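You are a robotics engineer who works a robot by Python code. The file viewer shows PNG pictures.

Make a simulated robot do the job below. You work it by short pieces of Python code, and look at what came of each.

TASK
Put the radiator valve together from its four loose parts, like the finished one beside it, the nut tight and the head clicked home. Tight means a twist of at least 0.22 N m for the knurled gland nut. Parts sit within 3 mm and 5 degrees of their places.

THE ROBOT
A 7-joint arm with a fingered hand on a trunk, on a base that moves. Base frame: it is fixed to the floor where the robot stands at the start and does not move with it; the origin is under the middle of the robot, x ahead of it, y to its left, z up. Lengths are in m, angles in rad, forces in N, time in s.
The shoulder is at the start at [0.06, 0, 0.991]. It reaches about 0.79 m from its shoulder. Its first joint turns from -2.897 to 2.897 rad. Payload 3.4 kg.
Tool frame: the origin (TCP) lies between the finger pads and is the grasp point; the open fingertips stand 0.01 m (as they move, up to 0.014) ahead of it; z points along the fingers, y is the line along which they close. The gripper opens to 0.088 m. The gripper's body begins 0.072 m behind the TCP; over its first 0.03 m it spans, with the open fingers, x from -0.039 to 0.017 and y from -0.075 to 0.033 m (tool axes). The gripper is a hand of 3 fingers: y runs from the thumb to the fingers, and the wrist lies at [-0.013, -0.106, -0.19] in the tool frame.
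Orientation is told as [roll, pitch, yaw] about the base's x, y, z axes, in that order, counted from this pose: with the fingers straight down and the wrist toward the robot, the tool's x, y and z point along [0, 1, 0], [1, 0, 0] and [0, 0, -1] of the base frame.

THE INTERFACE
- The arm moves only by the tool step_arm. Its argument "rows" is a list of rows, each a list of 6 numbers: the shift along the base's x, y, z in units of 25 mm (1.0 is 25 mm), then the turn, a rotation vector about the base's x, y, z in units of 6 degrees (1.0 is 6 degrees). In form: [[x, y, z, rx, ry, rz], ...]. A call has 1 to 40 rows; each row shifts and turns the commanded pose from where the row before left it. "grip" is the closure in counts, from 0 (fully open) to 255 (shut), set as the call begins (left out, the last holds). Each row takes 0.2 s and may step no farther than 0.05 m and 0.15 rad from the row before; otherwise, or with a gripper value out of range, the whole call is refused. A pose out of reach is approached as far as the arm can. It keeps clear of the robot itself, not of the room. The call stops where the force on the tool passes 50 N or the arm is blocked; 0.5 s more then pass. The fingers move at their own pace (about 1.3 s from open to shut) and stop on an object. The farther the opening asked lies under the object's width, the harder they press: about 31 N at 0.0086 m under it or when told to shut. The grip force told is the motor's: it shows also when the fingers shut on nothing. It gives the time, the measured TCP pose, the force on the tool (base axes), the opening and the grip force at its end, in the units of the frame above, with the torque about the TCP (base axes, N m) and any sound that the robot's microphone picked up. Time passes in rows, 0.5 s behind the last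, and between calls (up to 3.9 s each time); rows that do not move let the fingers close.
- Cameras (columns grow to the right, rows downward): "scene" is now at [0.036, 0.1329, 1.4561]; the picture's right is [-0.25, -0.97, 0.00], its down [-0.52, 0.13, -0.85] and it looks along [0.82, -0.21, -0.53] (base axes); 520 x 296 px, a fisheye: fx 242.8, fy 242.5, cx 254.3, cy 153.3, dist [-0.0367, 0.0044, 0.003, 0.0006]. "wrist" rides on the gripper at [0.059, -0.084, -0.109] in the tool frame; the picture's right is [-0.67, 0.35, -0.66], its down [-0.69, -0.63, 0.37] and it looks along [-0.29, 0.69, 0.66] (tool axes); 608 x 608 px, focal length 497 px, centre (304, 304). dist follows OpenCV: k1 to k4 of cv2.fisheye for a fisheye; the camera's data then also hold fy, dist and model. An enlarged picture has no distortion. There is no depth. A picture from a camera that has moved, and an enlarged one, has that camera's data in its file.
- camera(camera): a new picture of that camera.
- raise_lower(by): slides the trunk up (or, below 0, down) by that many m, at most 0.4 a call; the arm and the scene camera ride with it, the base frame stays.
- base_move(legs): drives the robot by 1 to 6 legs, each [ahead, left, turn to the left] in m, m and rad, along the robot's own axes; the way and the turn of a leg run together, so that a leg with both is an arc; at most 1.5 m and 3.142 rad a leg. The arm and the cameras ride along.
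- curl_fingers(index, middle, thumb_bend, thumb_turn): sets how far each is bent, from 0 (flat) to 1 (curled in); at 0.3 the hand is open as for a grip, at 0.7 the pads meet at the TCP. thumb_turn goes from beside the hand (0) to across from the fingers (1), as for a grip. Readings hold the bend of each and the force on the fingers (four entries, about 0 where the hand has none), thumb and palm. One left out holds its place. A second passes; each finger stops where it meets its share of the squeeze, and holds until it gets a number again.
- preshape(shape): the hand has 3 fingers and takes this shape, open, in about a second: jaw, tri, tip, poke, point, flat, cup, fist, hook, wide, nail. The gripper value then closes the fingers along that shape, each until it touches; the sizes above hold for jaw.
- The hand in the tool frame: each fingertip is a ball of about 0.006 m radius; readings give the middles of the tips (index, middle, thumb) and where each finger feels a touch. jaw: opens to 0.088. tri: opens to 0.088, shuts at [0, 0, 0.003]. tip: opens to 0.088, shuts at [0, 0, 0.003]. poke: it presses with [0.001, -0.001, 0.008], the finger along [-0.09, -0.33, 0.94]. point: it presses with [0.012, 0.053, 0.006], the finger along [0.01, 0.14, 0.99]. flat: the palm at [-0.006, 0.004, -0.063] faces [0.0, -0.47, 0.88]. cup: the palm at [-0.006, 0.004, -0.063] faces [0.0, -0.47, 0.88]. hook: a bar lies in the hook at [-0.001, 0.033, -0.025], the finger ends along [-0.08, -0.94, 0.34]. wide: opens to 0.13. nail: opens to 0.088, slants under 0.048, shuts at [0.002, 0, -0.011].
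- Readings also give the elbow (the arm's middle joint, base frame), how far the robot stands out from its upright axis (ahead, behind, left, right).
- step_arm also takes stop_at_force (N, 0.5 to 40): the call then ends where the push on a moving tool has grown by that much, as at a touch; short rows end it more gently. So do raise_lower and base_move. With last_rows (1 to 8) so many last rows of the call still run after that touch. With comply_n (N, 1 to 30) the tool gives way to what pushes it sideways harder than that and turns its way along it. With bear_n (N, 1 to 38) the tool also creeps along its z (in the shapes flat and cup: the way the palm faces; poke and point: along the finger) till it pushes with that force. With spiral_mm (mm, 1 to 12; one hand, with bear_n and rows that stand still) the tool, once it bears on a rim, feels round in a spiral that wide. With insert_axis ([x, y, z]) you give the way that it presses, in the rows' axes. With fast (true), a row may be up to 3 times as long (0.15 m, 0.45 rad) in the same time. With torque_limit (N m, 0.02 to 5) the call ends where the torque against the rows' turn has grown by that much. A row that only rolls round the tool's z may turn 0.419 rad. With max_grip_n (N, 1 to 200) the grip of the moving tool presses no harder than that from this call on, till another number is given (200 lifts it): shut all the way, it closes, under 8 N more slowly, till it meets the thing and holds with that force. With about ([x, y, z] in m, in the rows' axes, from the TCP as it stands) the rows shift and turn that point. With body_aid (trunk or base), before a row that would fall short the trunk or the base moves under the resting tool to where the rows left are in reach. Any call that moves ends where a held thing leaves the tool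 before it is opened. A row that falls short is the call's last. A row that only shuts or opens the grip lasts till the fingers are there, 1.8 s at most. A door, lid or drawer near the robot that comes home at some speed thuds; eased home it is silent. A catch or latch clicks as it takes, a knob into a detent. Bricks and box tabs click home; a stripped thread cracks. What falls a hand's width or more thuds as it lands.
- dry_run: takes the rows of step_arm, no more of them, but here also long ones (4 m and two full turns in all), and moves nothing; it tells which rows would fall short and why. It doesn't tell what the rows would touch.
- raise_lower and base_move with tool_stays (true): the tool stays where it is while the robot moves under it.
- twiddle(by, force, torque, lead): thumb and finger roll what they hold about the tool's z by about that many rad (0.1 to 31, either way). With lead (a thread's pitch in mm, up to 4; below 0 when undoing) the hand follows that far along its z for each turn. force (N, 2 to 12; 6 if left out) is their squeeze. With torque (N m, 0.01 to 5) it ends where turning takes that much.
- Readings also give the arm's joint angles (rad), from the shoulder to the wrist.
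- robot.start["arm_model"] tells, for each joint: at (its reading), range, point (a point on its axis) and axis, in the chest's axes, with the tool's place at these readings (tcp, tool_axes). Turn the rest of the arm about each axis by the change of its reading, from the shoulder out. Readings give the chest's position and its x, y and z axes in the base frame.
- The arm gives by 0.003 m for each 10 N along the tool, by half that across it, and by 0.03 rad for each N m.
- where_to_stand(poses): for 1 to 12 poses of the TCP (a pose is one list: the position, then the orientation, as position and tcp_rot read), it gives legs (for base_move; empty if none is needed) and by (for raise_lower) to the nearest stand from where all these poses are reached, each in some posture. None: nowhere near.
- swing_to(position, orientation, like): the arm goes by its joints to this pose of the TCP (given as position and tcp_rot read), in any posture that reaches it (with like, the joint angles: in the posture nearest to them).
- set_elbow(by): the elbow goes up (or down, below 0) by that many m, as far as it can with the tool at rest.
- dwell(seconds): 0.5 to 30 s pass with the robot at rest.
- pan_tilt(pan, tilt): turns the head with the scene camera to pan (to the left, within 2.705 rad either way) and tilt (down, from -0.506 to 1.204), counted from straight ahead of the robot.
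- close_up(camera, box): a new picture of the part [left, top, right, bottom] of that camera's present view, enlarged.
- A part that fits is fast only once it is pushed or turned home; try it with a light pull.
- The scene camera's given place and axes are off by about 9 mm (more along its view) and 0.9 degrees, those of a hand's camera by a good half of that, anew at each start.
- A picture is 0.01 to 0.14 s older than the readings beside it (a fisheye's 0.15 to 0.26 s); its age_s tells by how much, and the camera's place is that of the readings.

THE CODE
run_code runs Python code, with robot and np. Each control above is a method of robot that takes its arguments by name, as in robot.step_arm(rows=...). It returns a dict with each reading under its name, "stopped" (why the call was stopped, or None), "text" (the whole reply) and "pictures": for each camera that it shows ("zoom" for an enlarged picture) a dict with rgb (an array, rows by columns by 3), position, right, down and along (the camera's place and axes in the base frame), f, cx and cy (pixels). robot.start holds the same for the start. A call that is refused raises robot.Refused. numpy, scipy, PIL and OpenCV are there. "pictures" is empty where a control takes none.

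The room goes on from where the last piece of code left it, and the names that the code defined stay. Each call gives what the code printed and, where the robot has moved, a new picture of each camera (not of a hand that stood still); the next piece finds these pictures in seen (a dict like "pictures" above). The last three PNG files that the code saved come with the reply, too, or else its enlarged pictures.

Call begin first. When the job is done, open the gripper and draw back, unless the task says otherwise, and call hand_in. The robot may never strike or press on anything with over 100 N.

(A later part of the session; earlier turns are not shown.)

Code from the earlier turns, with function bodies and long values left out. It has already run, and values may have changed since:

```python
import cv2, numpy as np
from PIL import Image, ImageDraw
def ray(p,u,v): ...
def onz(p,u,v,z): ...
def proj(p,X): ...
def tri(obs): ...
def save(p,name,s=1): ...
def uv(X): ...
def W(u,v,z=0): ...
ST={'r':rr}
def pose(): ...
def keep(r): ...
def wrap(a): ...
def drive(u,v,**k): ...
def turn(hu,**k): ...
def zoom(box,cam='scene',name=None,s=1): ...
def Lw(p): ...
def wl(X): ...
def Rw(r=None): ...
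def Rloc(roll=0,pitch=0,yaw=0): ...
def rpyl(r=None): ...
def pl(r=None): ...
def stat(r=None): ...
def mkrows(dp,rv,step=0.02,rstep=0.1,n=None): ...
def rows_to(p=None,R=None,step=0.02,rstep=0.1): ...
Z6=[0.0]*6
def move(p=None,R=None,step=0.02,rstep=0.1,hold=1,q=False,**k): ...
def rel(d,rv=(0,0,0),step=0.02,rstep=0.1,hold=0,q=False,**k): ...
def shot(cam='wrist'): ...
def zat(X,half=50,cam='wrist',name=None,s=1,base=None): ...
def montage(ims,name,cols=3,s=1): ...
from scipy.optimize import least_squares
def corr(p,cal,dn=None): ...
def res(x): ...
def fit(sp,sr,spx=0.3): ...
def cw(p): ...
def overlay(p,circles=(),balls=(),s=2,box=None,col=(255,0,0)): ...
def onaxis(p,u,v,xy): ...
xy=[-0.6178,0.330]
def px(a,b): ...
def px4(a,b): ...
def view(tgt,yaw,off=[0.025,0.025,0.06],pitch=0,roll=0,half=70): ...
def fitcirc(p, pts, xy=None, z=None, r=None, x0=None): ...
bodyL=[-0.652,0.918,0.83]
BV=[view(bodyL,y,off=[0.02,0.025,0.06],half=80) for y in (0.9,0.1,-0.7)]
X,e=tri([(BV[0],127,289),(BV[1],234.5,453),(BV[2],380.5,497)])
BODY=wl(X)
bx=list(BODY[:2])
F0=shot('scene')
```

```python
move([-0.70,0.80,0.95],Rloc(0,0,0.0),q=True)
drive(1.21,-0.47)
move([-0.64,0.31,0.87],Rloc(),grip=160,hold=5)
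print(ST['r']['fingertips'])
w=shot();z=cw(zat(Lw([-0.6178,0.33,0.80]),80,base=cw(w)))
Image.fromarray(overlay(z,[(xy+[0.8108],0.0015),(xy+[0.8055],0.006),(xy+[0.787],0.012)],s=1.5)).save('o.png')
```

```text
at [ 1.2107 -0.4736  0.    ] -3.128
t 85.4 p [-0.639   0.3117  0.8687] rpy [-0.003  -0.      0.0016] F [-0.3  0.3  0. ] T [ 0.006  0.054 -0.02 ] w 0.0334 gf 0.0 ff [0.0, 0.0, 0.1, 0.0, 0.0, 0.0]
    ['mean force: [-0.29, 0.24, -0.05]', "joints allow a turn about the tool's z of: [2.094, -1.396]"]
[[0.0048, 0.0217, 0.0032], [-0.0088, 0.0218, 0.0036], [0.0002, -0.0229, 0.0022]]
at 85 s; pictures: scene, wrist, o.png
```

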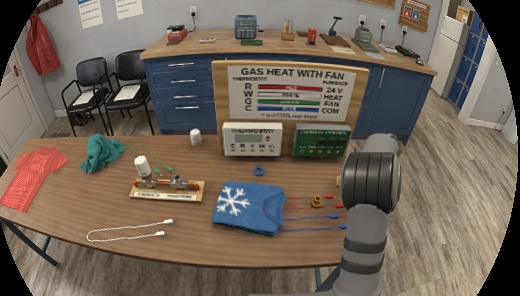

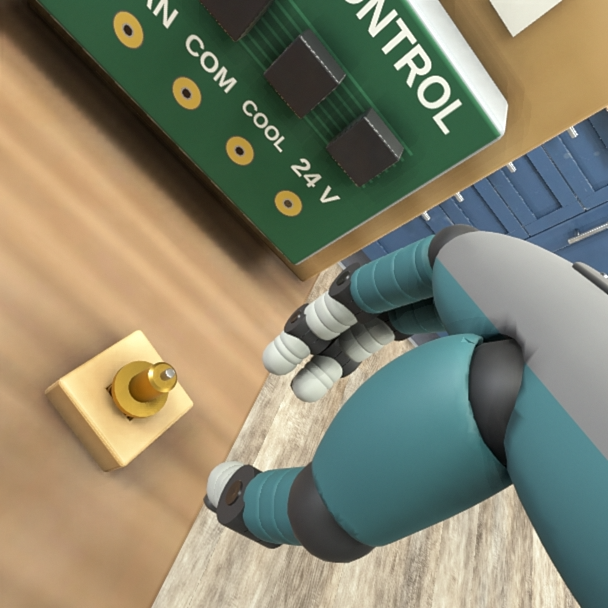

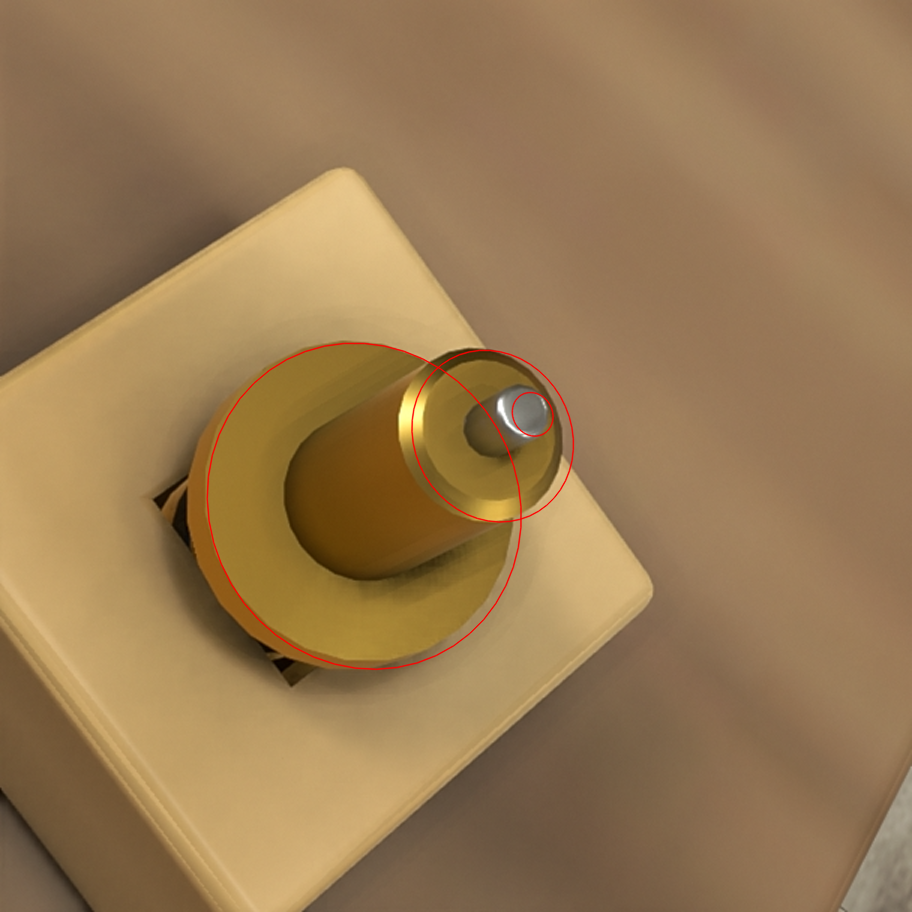

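```python
move([-0.6186,0.3315,0.83],Rloc(),hold=2)
move([-0.6186,0.3315,0.8005],Rloc(),step=0.005,stop_at_force=3)
w=cw(shot());z=cw(zat(Lw([-0.6178,0.33,0.797]),110,base=w))
tips=[np.array(ST['r']['position'])+Rw()@np.array(t) for t in ST['r']['fingertips']]
Image.fromarray(overlay(z,[(xy+[0.8108],0.0015),(xy+[0.8055],0.006),(xy+[0.787],0.012)],balls=[(t,0.006) for t in tips],s=1.5)).save('o.png')
```

```text
t 86.5 p [-0.6189  0.3301  0.8306] rpy [-0.003  -0.      0.0016] F [ 0.9 -0.7  0.1] T [ 0.009 -0.005  0.05 ] w 0.0336 gf 0.1 ff [0.0, 0.1, 0.0, 0.1, 0.1, 0.1]
    ['mean force: [-0.35, 0.05, 0.44]', "joints allow a turn about the tool's z of: [1.92, -1.222]"]
t 88.4 p [-0.619   0.332   0.8016] rpy [0.004  0.     0.0006] F [ 0.4  0.5 -0.6] T [ 0.022 -0.001  0.01 ] w 0.0336 gf 0.0 ff [0.1, 0.0, 0.1, 0.0, 0.0, 0.0]
    ["joints allow a turn about the tool's z of: [1.92, -1.222]"]
at 88 s; pictures: scene, wrist, o.png
```

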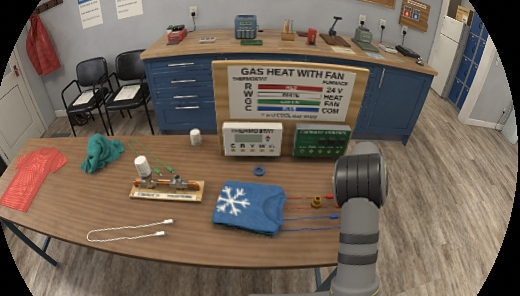

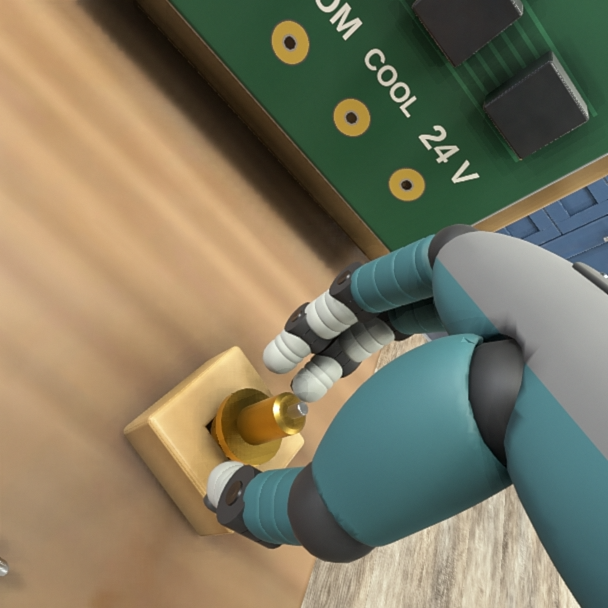

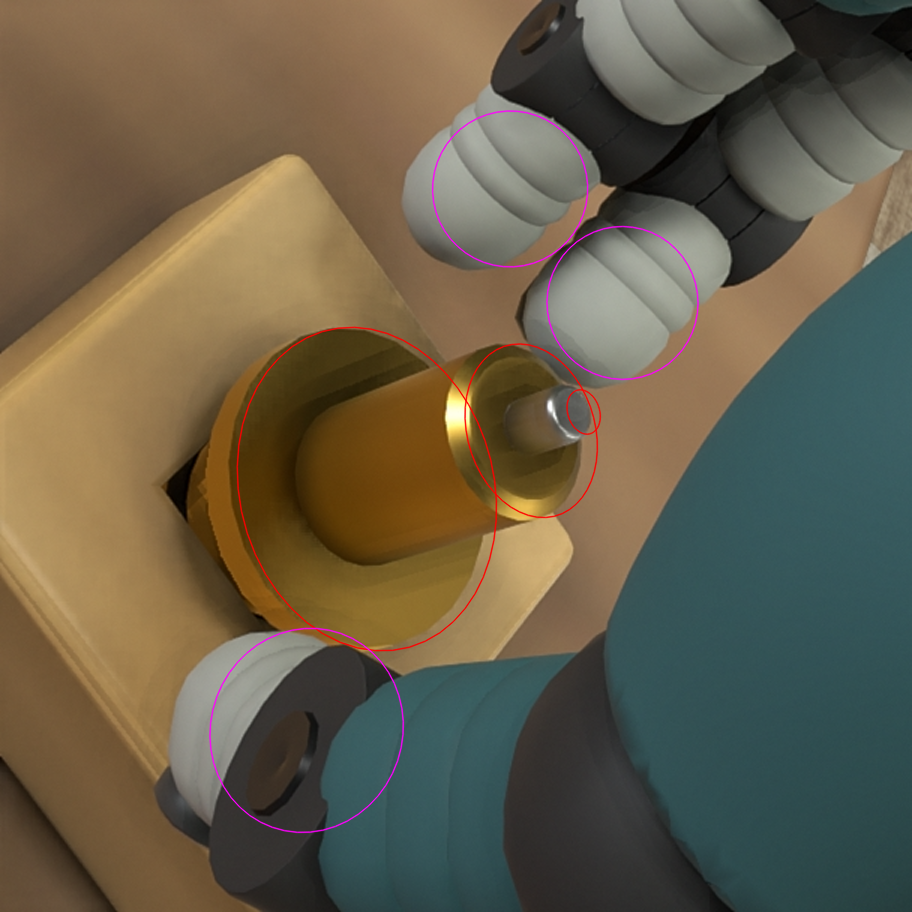

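```python
r=keep(robot.step_arm(rows=[Z6]*8,grip=255,max_grip_n=10));stat();print(r['fingertips'],r['text'])
w=cw(shot());z=cw(zat(Lw([-0.6178,0.33,0.797]),110,base=w))
tips=[np.array(ST['r']['position'])+Rw()@np.array(t) for t in ST['r']['fingertips']]
Image.fromarray(overlay(z,[(xy+[0.8108],0.0015),(xy+[0.8055],0.006),(xy+[0.787],0.012)],balls=[(t,0.006) for t in tips],s=1.5)).save('o.png')
```

```text
t 91.1 p [-0.6189  0.3323  0.8013] rpy [0.004  0.     0.0006] F [-0.4 -0.8 -0.4] T [-0.005 -0.009  0.   ] w 0.0078 gf 6.9 ff [3.1, 3.8, 0.0, 0.0, 5.0, 0.0]
    ['mean force: [0.04, -0.08, 0.12]', 'touch: [[0.0026, 0.0045, 0.0035], [-0.0066, 0.0061, 0.0025], [-0.0008, -0.0056, 0.002]]', "joints allow a turn about the tool's z of: [1.92, -1.222]"]
[[0.005, 0.0057, 0.0022], [-0.009, 0.0088, 0.0033], [0.0001, -0.0088, 0.0027]] t: 91.1
position: [0.7025, -0.0019, 0.8013]
tcp_rot: [0.004, 0.0, -2.651]
ft_force: [0.0, 0.9, -0.4]
mean force: [0.04, -0.08, 0.12]
wrist_torque: [0.0, 0.01, 0.0]
gripper_width: 0.0078
gripper_force: 6.9
shape: jaw
bend: [0.7, 0.67, 0.66, 1.0]
finger forces: [3.1, 3.8, 0.0, 0.0, 5.0, 0.0]
fingertips: [[0.005, 0.0057, 0.0022], [-0.009, 0.0088, 0.0033], [0.0001, -0.0088, 0.0027]]
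touch: [[0.0026, 0.0045, 0.0035], [-0.0066, 0.0061, 0.0025], [-0.0008, -0.0056, 0.002]]
joint angles: [-0.105, 0.803, -0.625, 1.583, 1.354, 0.569, -1.307]
elbow: [1.0538, 0.0249, 1.1492]
joints allow a turn about the tool's z of: [1.92, -1.222]
trunk travel left (down, up): [-0.463, 0.127]
robot x, y, heading: [1.2912, 0.1516, -2.638]
stands out: [0.632, 0.269, 0.278, 0.273]
chest position: [1.2897, 0.1538, 0.9893]
chest axes: [[-0.877, -0.4805, 0.0], [0.4805, -0.877, -0.0003], [0.0001, -0.0003, 1.0]]
head pan, tilt: [0.0, 0.75]
at 91 s; pictures: scene, wrist, o.png
```

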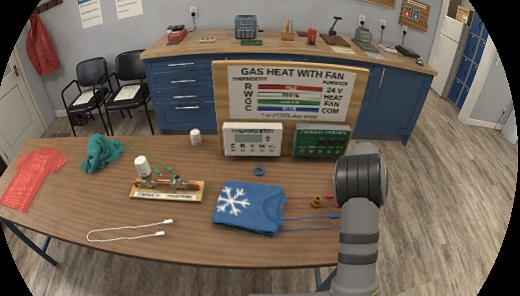

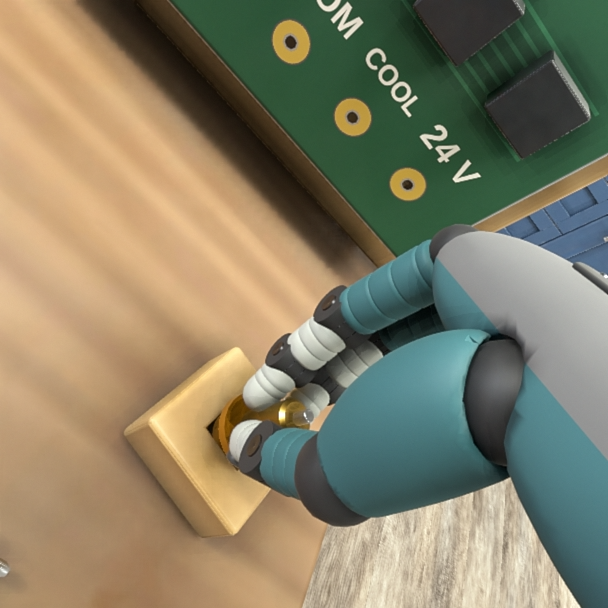

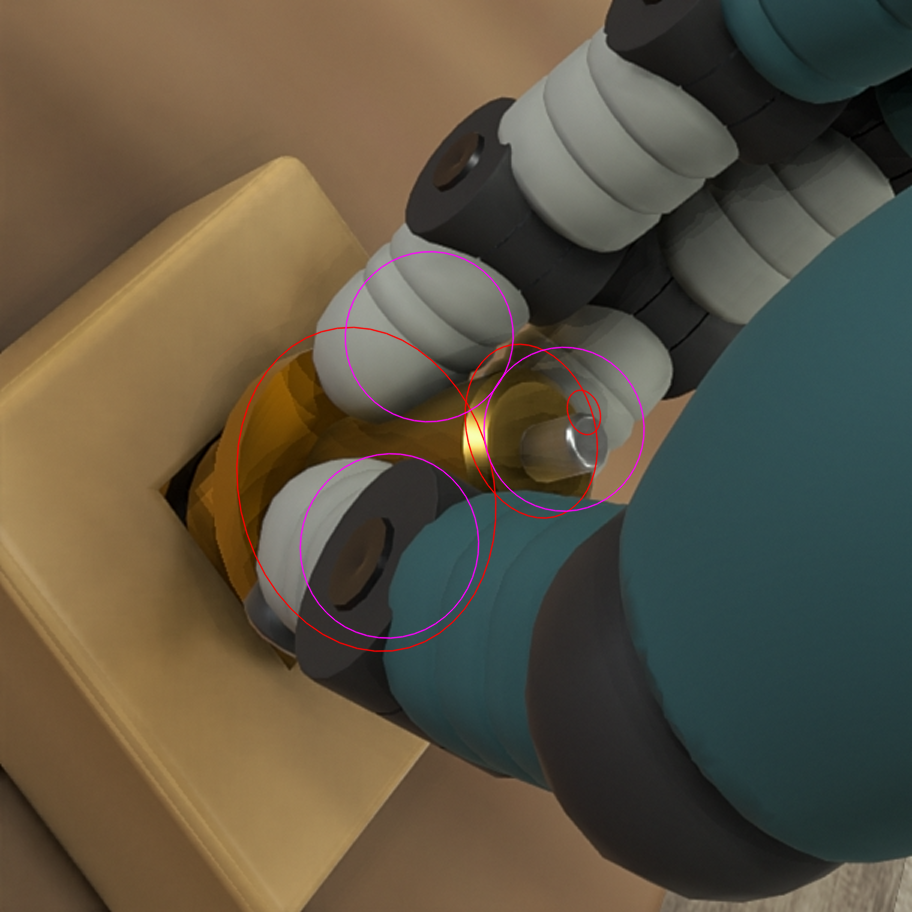

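```python
rel([0,0,0.012],step=0.002,hold=2);print(ST['r']['fingertips'])
w=cw(shot());za=cw(zat(Lw([-0.6178,0.33,0.797]),110,base=w))
rel([0,0,0.03],step=0.004,hold=2);print(ST['r']['fingertips'])
w=cw(shot());zb=cw(zat(Lw([-0.6178,0.33,0.825]),110,base=w))
montage([za['rgb'],zb['rgb']],'m.png',2)
```

```text
t 93.3 p [-0.6192  0.3318  0.814 ] rpy [0.004  0.     0.0006] F [-0.2  0.3 -0.3] T [ 0.036  0.026 -0.02 ] w 0.0069 gf 7.1 ff [3.2, 4.5, 0.1, 0.0, 5.5, 0.1]
    ['mean force: [0.1, 0.07, -0.51]', 'touch: [[0.0016, 0.004, 0.0034], [-0.0072, 0.0054, 0.0027], [-0.0016, -0.0046, 0.0022]]', "joints allow a turn about the tool's z of: [2.094, -1.222]"]
[[0.0053, 0.0056, 0.0035], [-0.0097, 0.0086, 0.0028], [0.0011, -0.0092, 0.0021]]
t 95.4 p [-0.6186  0.3325  0.8425] rpy [0.004  0.     0.0006] F [-0.7  0.4  0. ] T [-0.022  0.001 -0.01 ] w 0.0062 gf 10.0 ff [4.3, 6.3, 0.1, 0.0, 7.7, 0.0]
    ['mean force: [-0.37, 0.27, -0.52]', 'touch: [[0.0025, 0.0039, 0.0036], [-0.0074, 0.006, 0.0033], [0.0001, -0.0049, 0.0016]]', "joints allow a turn about the tool's z of: [1.92, -1.222]"]
[[0.0051, 0.0054, 0.0034], [-0.0085, 0.0102, 0.0027], [0.0009, -0.0088, 0.0018]]
at 95 s; pictures: scene, wrist, m.png
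```

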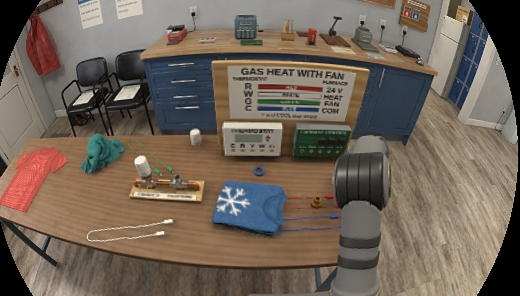

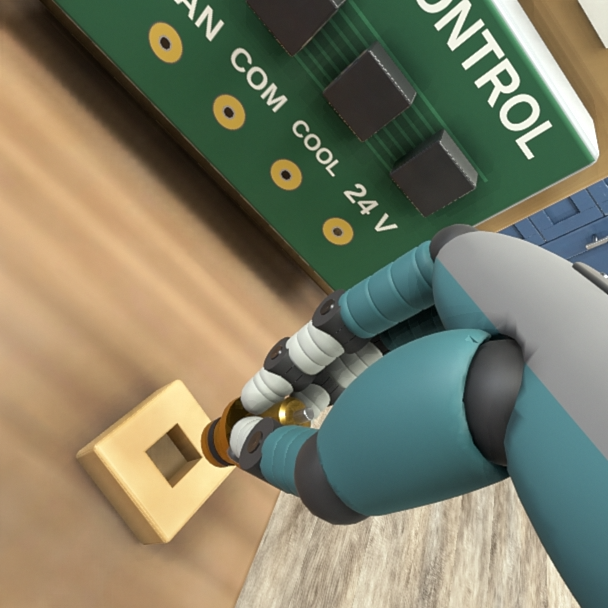

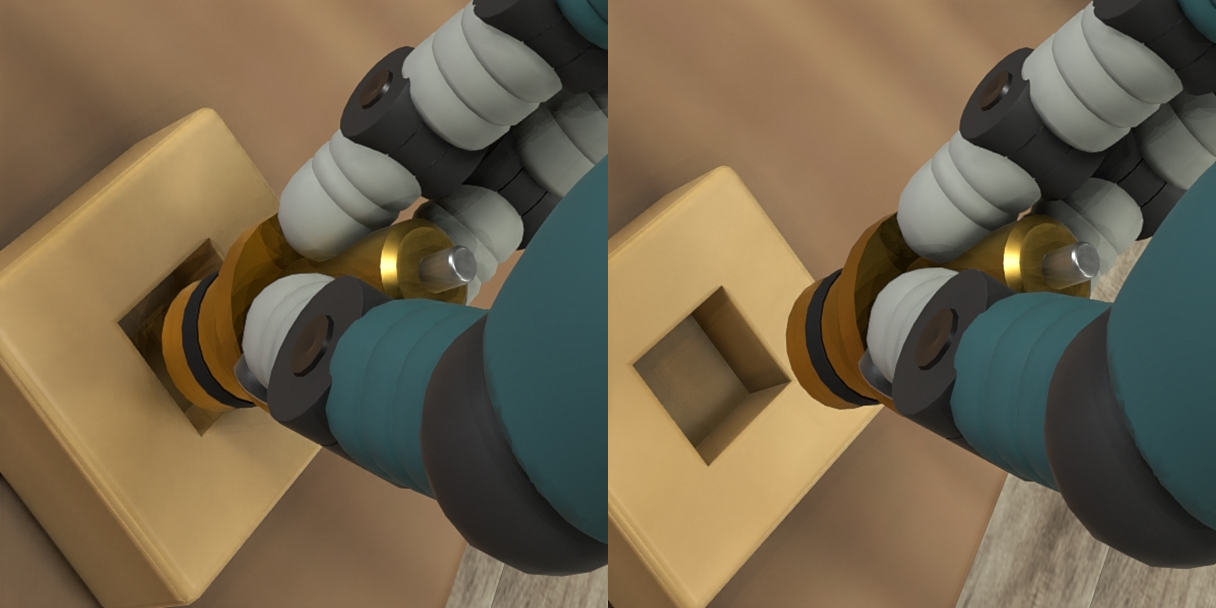

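```python
move([-0.70,0.33,0.95],Rloc(0,0,0.4),step=0.015)
drive(1.20,-1.0)
stat();print(ST['r']['fingertips'])
keep(robot.pan_tilt(pan=-0.45,tilt=0.75))
tp=np.array(ST['r']['position'])
S1=zat(tp+[0,0,-0.01],22,'scene','s1.png',2)
W1=cw(zat(tp+[0,0,-0.008],75,base=cw(shot()),name='w1.png',s=1.5))
```

```text
t 97.7 p [-0.6999  0.3288  0.9502] rpy [-0.003  -0.001   0.3906] F [ 0.1  0.6 -0.8] T [-0.023 -0.022 -0.01 ] w 0.0069 gf 10.3 ff [2.8, 6.6, 0.0, 0.0, 7.3, 0.0]
    ['touch: [[0.0022, 0.003, 0.0021], [-0.0083, 0.0065, 0.003], [-0.0017, -0.0041, 0.0026]]', "joints allow a turn about the tool's z of: [2.967, -1.396]"]
at [ 1.1956 -1.0001  0.    ] -3.125
t 100.8 p [-0.6882  0.8602  0.9504] rpy [-0.002  -0.002   0.4036] F [-0.6 -0.7 -0.8] T [0.01 0.04 0.04] w 0.0071 gf 10.1 ff [3.5, 8.5, 0.0, 0.1, 8.6, 0.0]
    ['touch: [[0.0019, 0.0034, 0.0022], [-0.0089, 0.0057, 0.0019], [-0.0016, -0.0047, 0.0022]]']
[[0.0049, 0.0045, 0.0018], [-0.0089, 0.0088, 0.0019], [-0.0008, -0.0088, 0.0022]]
at 102 s; pictures: scene, wrist, s1.png, w1.png
```

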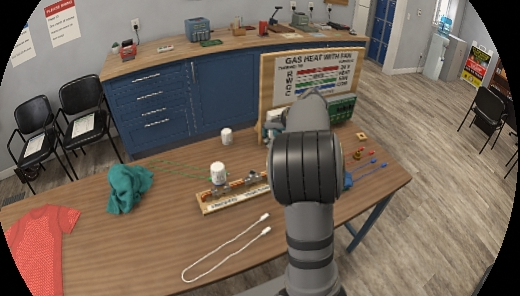

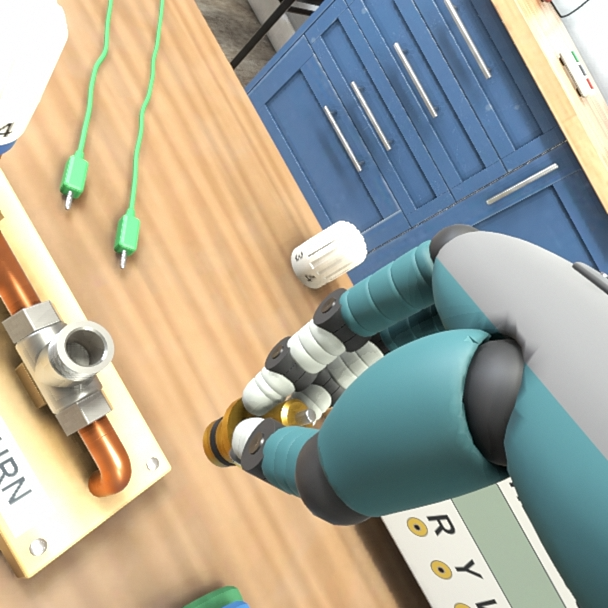

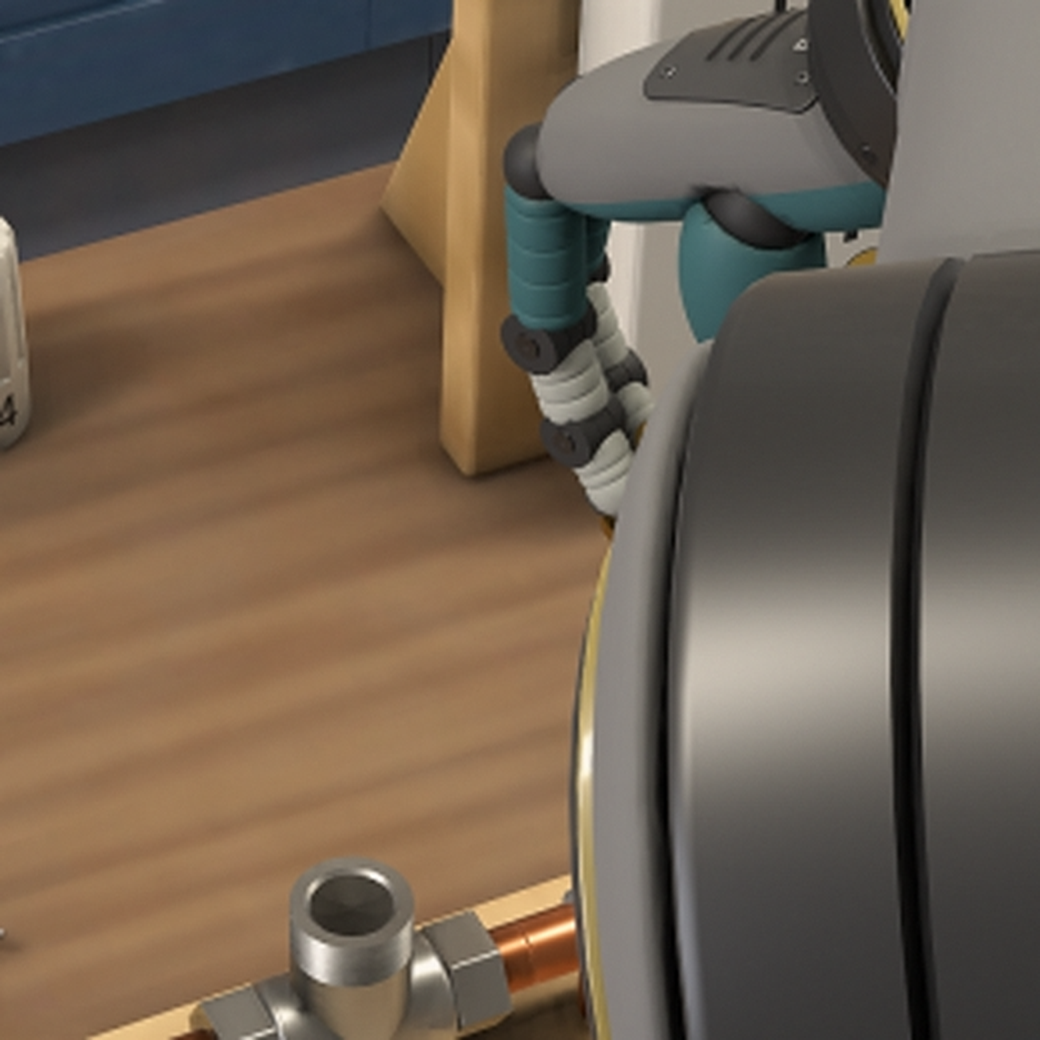

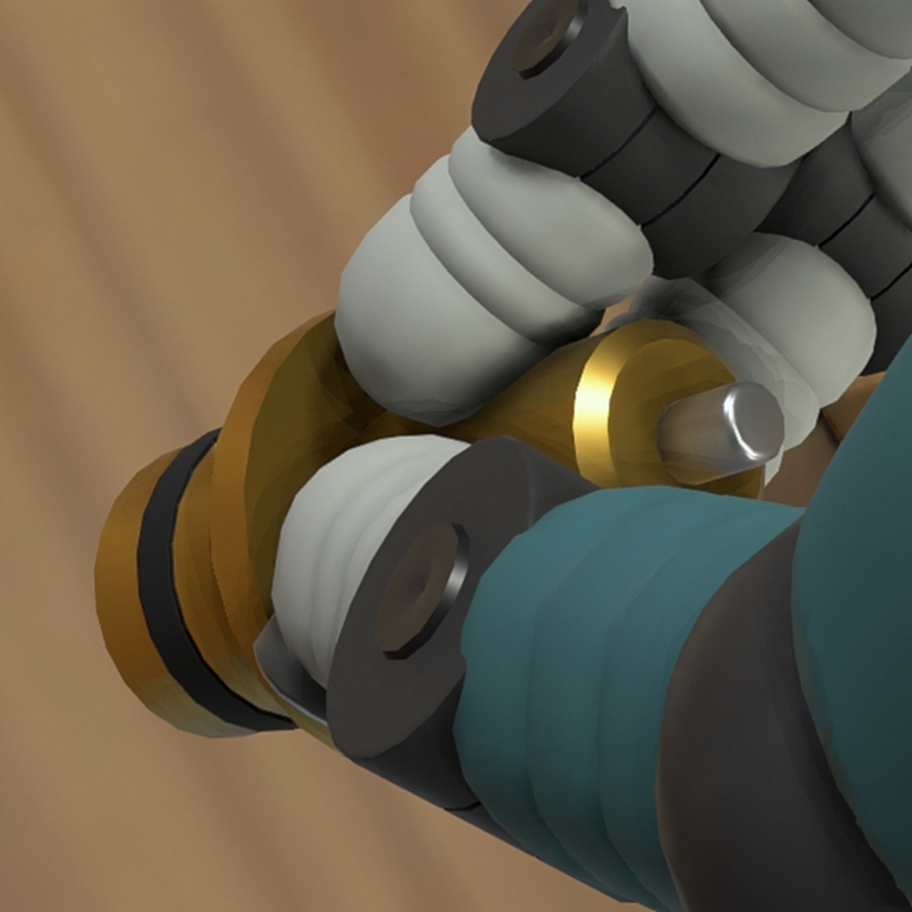

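```python
move([-0.675,0.914,0.905],Rloc(0,0,1.0),step=0.01,hold=2)
print(ST['r']['joint angles'],wl(ST['r']['elbow']),ST['r']['fingertips'])
tp=np.array(ST['r']['position'])
S1=zat(tp+[0,0,-0.03],22,'scene','s1.png',2)
W1=cw(zat(tp+[0,0,-0.03],130,base=cw(shot()),name='w1.png',s=1.5))
```

```text
t 104.1 p [-0.676   0.9125  0.9044] rpy [-0.     -0.002   0.9956] F [-0.1 -0.3 -0.8] T [ 0.022 -0.001 -0.01 ] w 0.0071 gf 10.1 ff [3.4, 8.6, 0.0, 0.0, 8.5, 0.0]
    ['mean force: [-0.15, -0.38, -0.42]', 'touch: [[0.0017, 0.0025, 0.0017], [-0.0083, 0.0064, 0.003], [-0.0023, -0.0048, 0.0015]]', "joints allow a turn about the tool's z of: [3.491, -1.047]"]
[0.007, 0.593, -0.579, 1.496, 1.023, 1.276, -1.874] [-0.968   0.9817  1.1906] [[0.0049, 0.0045, 0.0018], [-0.0089, 0.0088, 0.0019], [-0.0008, -0.0088, 0.0022]]
at 104 s; pictures: scene, wrist, s1.png, w1.png
```

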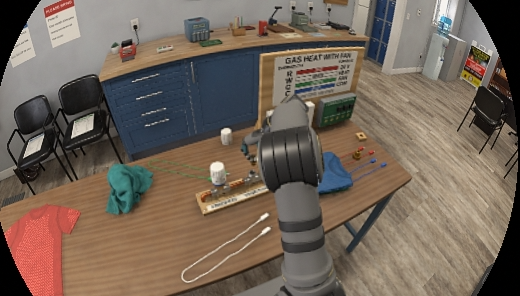

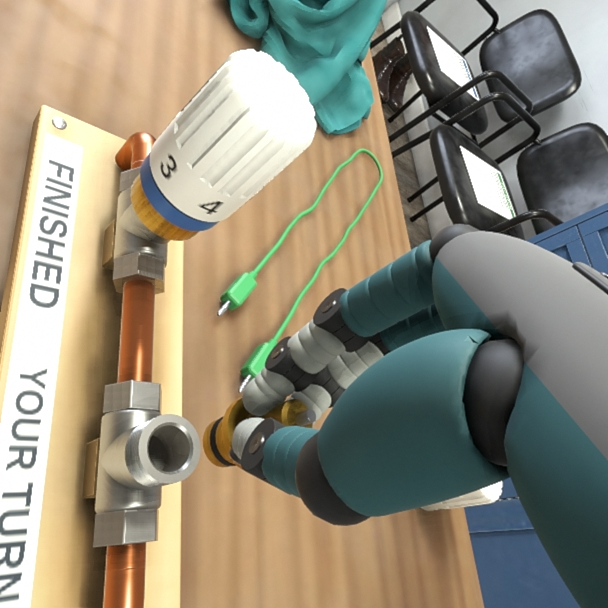

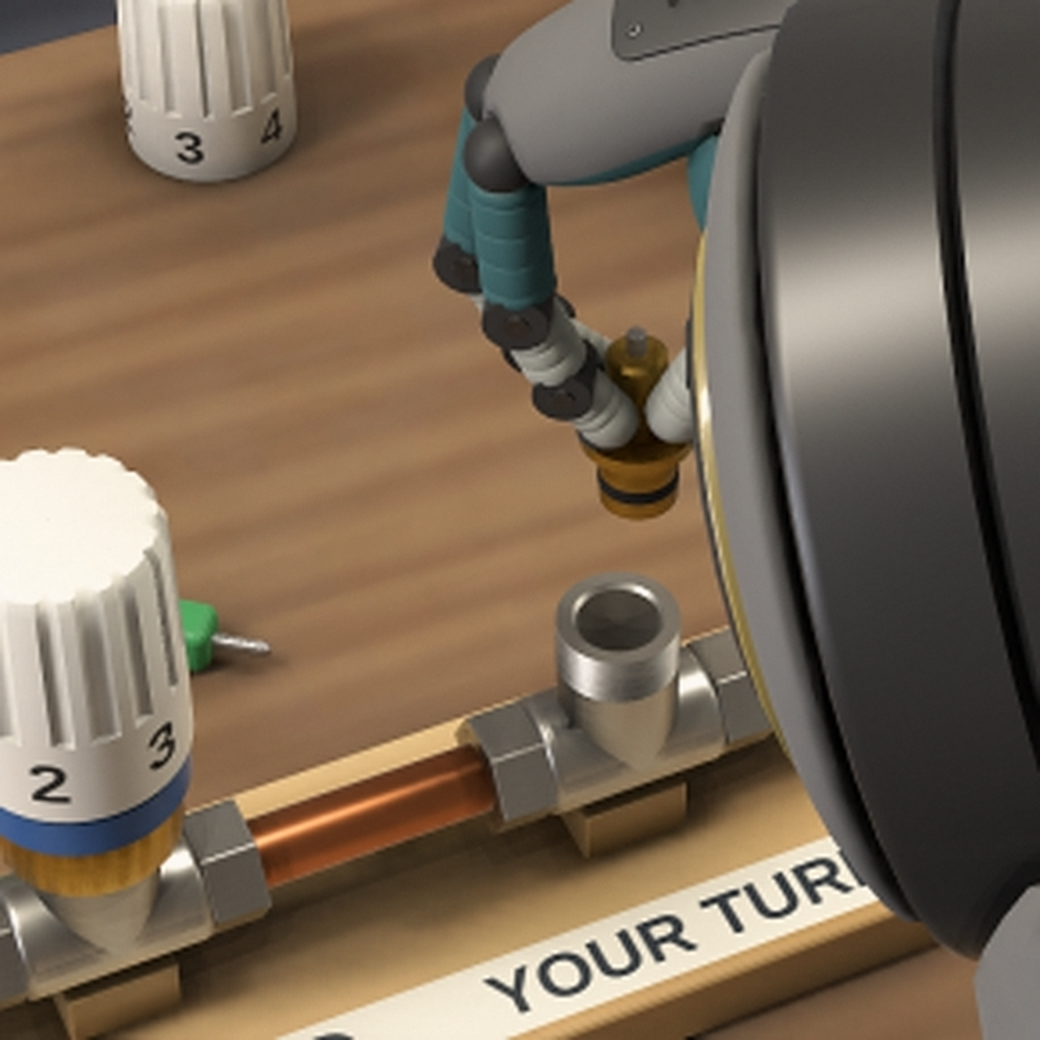

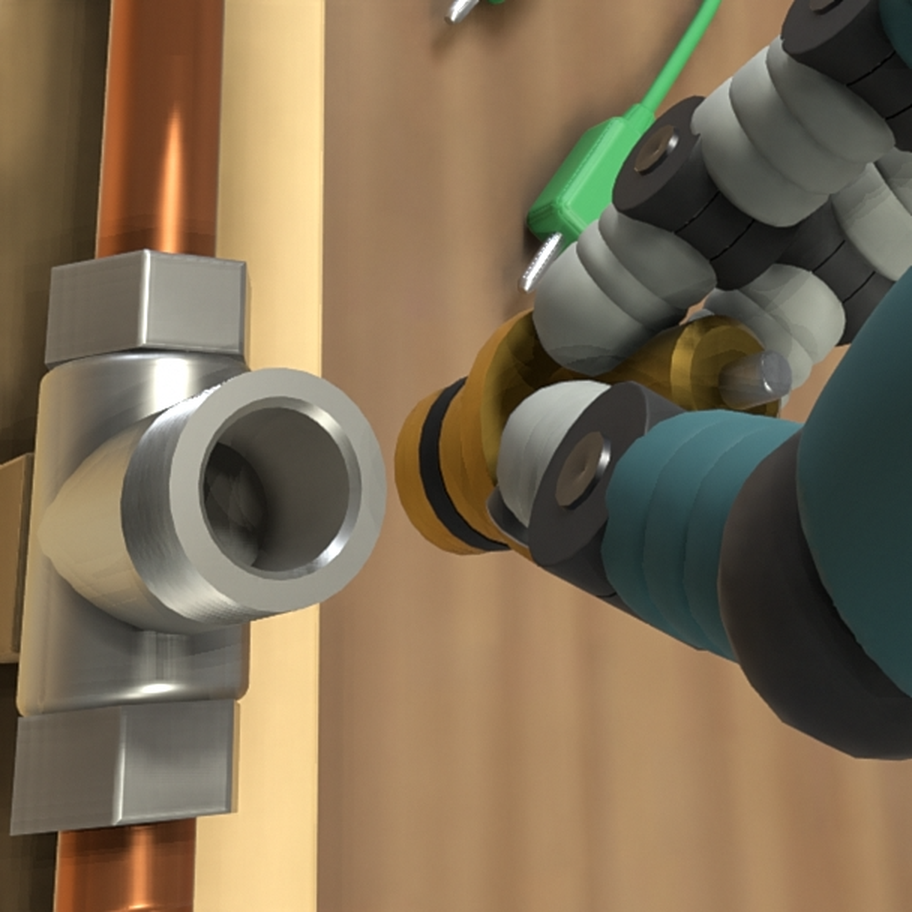

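```python
def anchor(p,X,u,v):
    q=dict(p);o,d=ray(p,u,v);X=np.array(X);off=(X-o)-d*((X-o)@d);q['position']=o+off;return q,wl(off)
print(wl(onz(W1,280/1.5,488/1.5,BODY[2])))
Sq,o1=anchor(S1,Lw(BODY),618/2,616/2);Wq,o2=anchor(W1,Lw(BODY),280/1.5,488/1.5);print(o1,o2)
Xp,e=tri([(Sq,637/2,334/2),(Wq,774/1.5,373/1.5)]);print('pin',wl(Xp),e)
def circ_res(p,pts,cen,ax,r):
    out=[]
    for u,v in pts:
        o,d=ray(p,u,v);o=wl(o);d=wl(d);t=((cen-o)@ax)/(d@ax);out.append(np.linalg.norm(o+t*d-cen)-r)
    return out
def pt_res(p,u,v,X):
    o,d=ray(p,u,v);o=wl(o);d=wl(d);w=X-o;return list(w-d*(w@d))
def f(x):
    P=x[:3];ax=np.array([x[3],x[4],1]);ax/=np.linalg.norm(ax);L=x[5];rb=x[6]
    r=pt_res(Sq,637/2,334/2,P)+pt_res(Wq,774/1.5,373/1.5,P)
    r+=circ_res(Wq,np.array([(395,460),(410,412),(405,510),(440,548)])/1.5,P-L*ax,ax,rb)
    r+=circ_res(Sq,np.array([(638,519),(598,488),(679,488),(610,509),(667,509)])/2,P-L*ax,ax,rb)
    r+=circ_res(Wq,np.array([(500,340),(482,400),(530,313)])/1.5,P-0.0238*ax,ax,0.012)
    return np.array(r)*1000
so=least_squares(f,np.r_[wl(Xp),0,0,0.043,0.0083],x_scale=0.001);print(so.x,so.fun.round(2))
P=so.x[:3];ax=np.array([so.x[3],so.x[4],1]);ax/=np.linalg.norm(ax);bot=P-so.x[5]*ax;print('bottom',bot,'body',BODY,'tcp',pl())
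```

```text
[-0.6748  0.9157  0.8384]
[ 0.0068  0.0217 -0.0025] [ 0.0008 -0.0004  0.0003]
pin [-0.6738  0.9108  0.917 ] [8.976320562250096e-05, 8.976320562272935e-05]
[-0.6737  0.9108  0.9172 -0.0086  0.0012  0.0435  0.008 ] [ 0.09 -0.06  0.11  0.24 -0.04  0.21 -0.16  0.2  -0.41 -0.6   0.47 -0.14
  0.48 -0.14  0.3  -0.08 -0.42 -0.27]
bottom [-0.6733  0.9107  0.8738] body [-0.6738  0.9154  0.8384] tcp [-0.676   0.9125  0.9044]
at 104 s; pictures: none, as the robot has not moved
```

```python
rel([-0.0005,0.0047,-0.030],step=0.006,hold=2)
tp=np.array(ST['r']['position'])
S1=zat(tp+[0,0,-0.03],22,'scene','s1.png',2)
W1=cw(zat(tp+[0,0,-0.02],100,base=cw(shot()),name='w1.png',s=1.5))
```

```text
t 105.8 p [-0.6753  0.9193  0.8749] rpy [-0.     -0.004   0.9956] F [-0.4  0.1 -1.4] T [ 0.009 -0.005 -0.01 ] w 0.0071 gf 9.6 ff [3.3, 8.6, 0.1, 0.1, 8.6, 0.0]
    ['mean force: [0.04, -0.3, -0.49]', 'touch: [[0.0011, 0.003, 0.0019], [-0.0079, 0.0066, 0.0026], [-0.0017, -0.005, 0.0024]]', "joints allow a turn about the tool's z of: [3.665, -1.222]"]
at 106 s; pictures: scene, wrist, s1.png, w1.png
```

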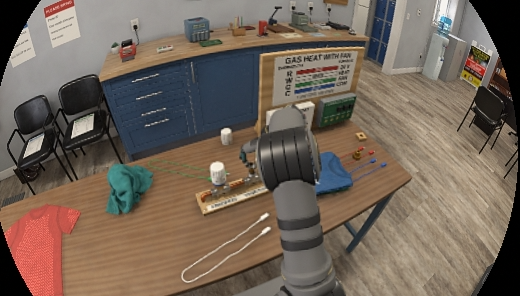

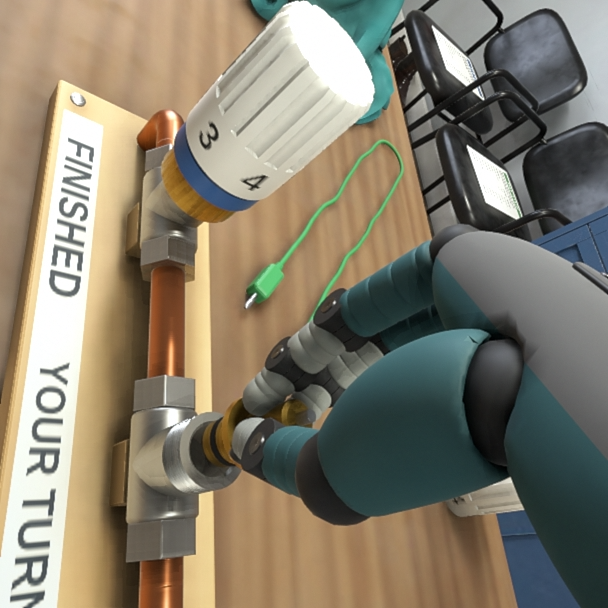

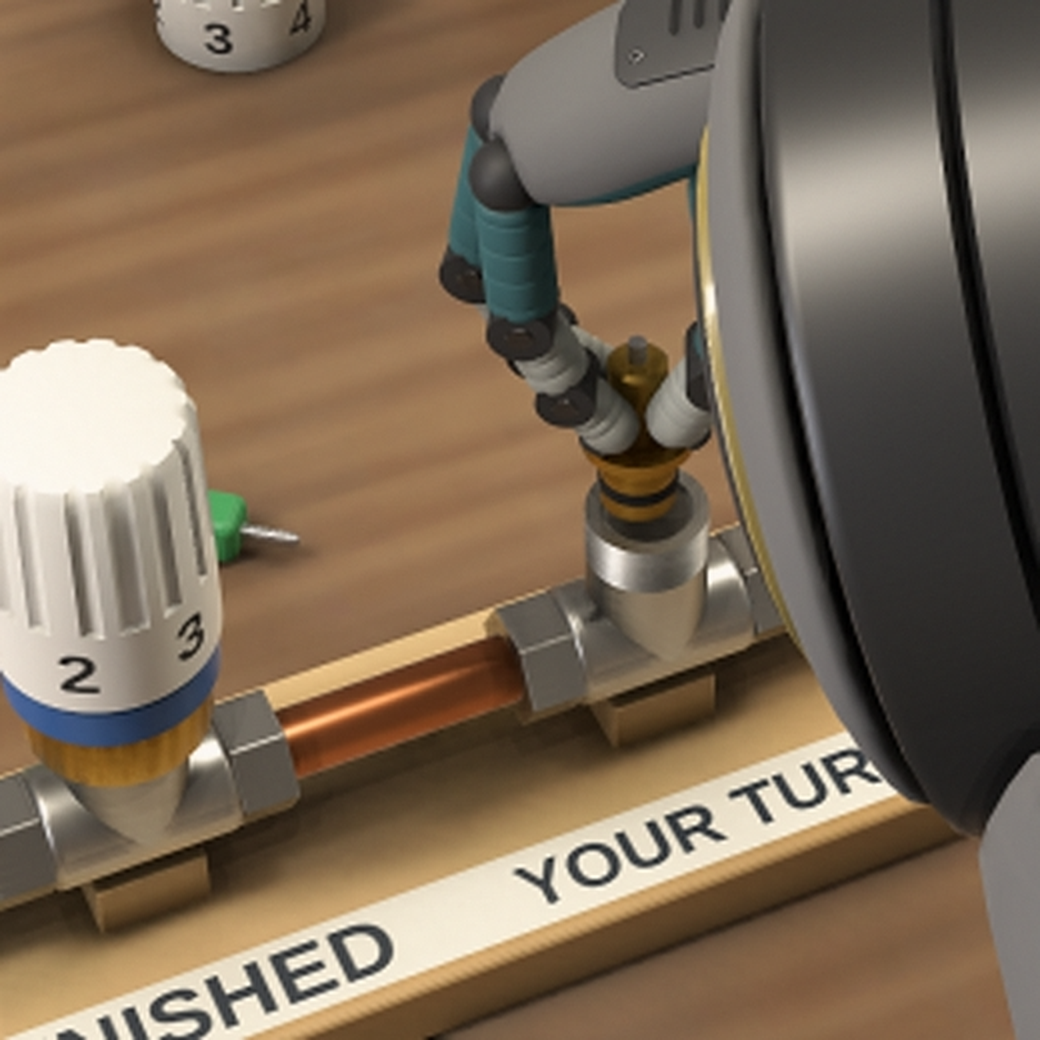

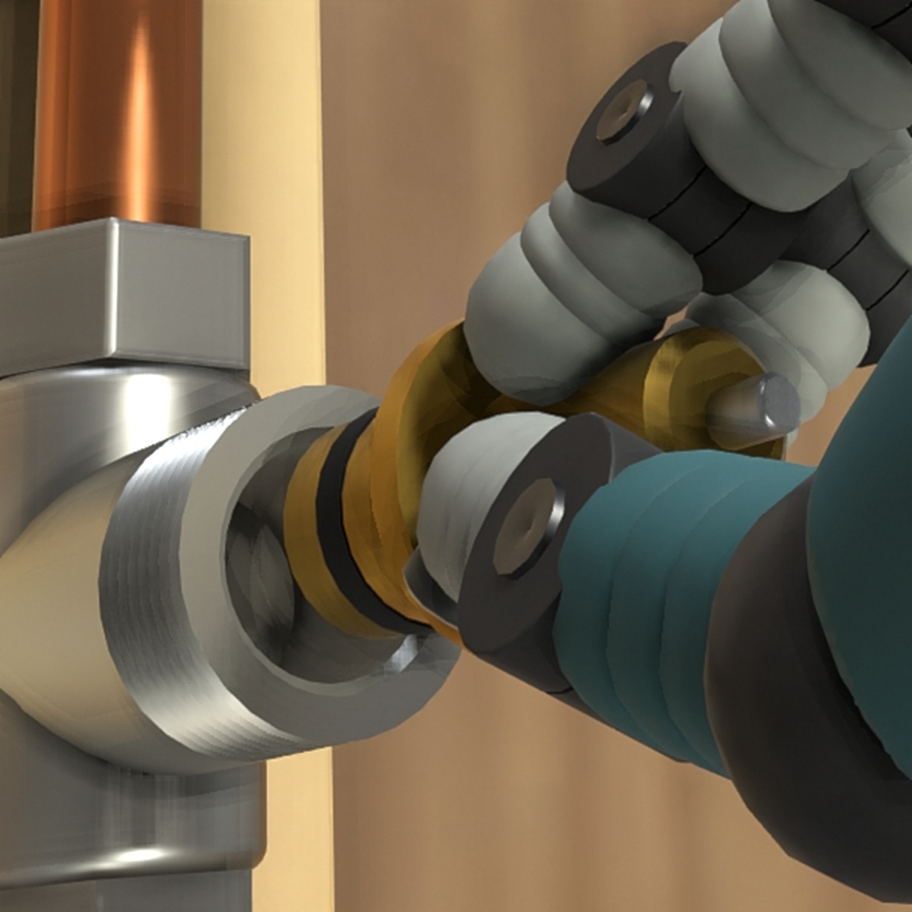

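```python
def circ_center(p,pts,z,r):
    Q=np.array([wl(onz(p,u,v,z))[:2] for u,v in pts])
    s=least_squares(lambda c:(np.linalg.norm(Q-c,axis=1)-r)*1000,Q.mean(0)+[0.002,0],x_scale=0.001)
    return np.r_[s.x,z],s.fun.round(2)
cW,e=circ_center(W1,np.array([(220,550),(237,622),(325,684),(250,467),(300,428),(400,665)])/1.5,BODY[2],0.0097);print(cW,e)
cS,e=circ_center(S1,np.array([(585,512),(709,510),(647,557),(600,541),(695,541)])/2,BODY[2],0.0129);print(cS,e)
Wq=dict(W1);Wq['position']=W1['position']+Lw(BODY-cW);Sq=dict(S1);Sq['position']=S1['position']+Lw(BODY-cS)
def f(x):
    P=x[:3];ax=np.array([x[3],x[4],1]);ax/=np.linalg.norm(ax);L=0.0435;rb=0.008
    r=pt_res(Sq,638/2,344/2,P)+pt_res(Wq,780/1.5,403/1.5,P)
    r+=circ_res(Wq,np.array([(283,520),(300,460),(297,582),(345,630)])/1.5,P-L*ax,ax,rb)
    r+=circ_res(Sq,np.array([(638,523),(598,491),(679,491),(610,513),(667,513)])/2,P-L*ax,ax,rb)
    return np.array(r)*1000
so=least_squares(f,np.r_[P-[0,0,0.03],0,0],x_scale=0.001);print(so.x,so.fun.round(2))
P=so.x[:3];ax=np.array([so.x[3],so.x[4],1]);ax/=np.linalg.norm(ax);bot=P-0.0435*ax;print('bottom-body',bot-BODY)
```

```text
[-0.6741  0.9157  0.8384] [ 0.13  0.16 -0.36 -0.32 -0.31 -0.26]
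[-0.6796  0.8932  0.8384] [ 0.07 -0.04 -0.06 -0.03  0.11]
[-0.6726  0.9162  0.886   0.002  -0.0103] [-0.52 -0.17 -0.4   0.48  0.12  0.5   0.43  0.22  0.42  0.12 -0.26  0.7
  0.33 -0.17 -0.46]
bottom-body [0.0011 0.0013 0.0042]
at 106 s; pictures: none, as the robot has not moved
```

```python
rel([-0.001,-0.0015,0],hold=2)
rel([0,0,-0.023],step=0.0015,stop_at_force=4)
tp=np.array(ST['r']['position'])
S1=zat(tp+[0,0,-0.02],22,'scene','s1.png',2)
W1=cw(zat(tp+[0,0,-0.02],100,base=cw(shot()),name='w1.png',s=1.5))
```

```text
t 106.5 p [-0.6755  0.9166  0.8738] rpy [-0.     -0.004   0.9956] F [-0.4  0.1 -0.9] T [-0.001 -0.022  0.   ] w 0.0071 gf 10.2 ff [3.4, 8.6, 0.0, 0.0, 8.5, 0.0]
    ['mean force: [-0.31, -0.08, -0.85]', 'touch: [[0.0012, 0.0027, 0.0017], [-0.0081, 0.0068, 0.0024], [-0.0021, -0.0047, 0.0025]]', "joints allow a turn about the tool's z of: [3.665, -1.222]"]
t 110.1 p [-0.6769  0.9168  0.854 ] rpy [ 0.     -0.005   0.9966] F [-0.8  0.1  3.4] T [ 0.013 -0.018  0.01 ] w 0.0073 gf 9.2 ff [3.2, 9.2, 0.0, 0.0, 9.6, 0.0]
    ['touch: [[0.0001, 0.0036, 0.0021], [-0.0086, 0.0067, 0.0034], [-0.0016, -0.0052, 0.0018]]', "joints allow a turn about the tool's z of: [3.665, -1.396]"]
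at 110 s; pictures: scene, wrist, s1.png, w1.png
```

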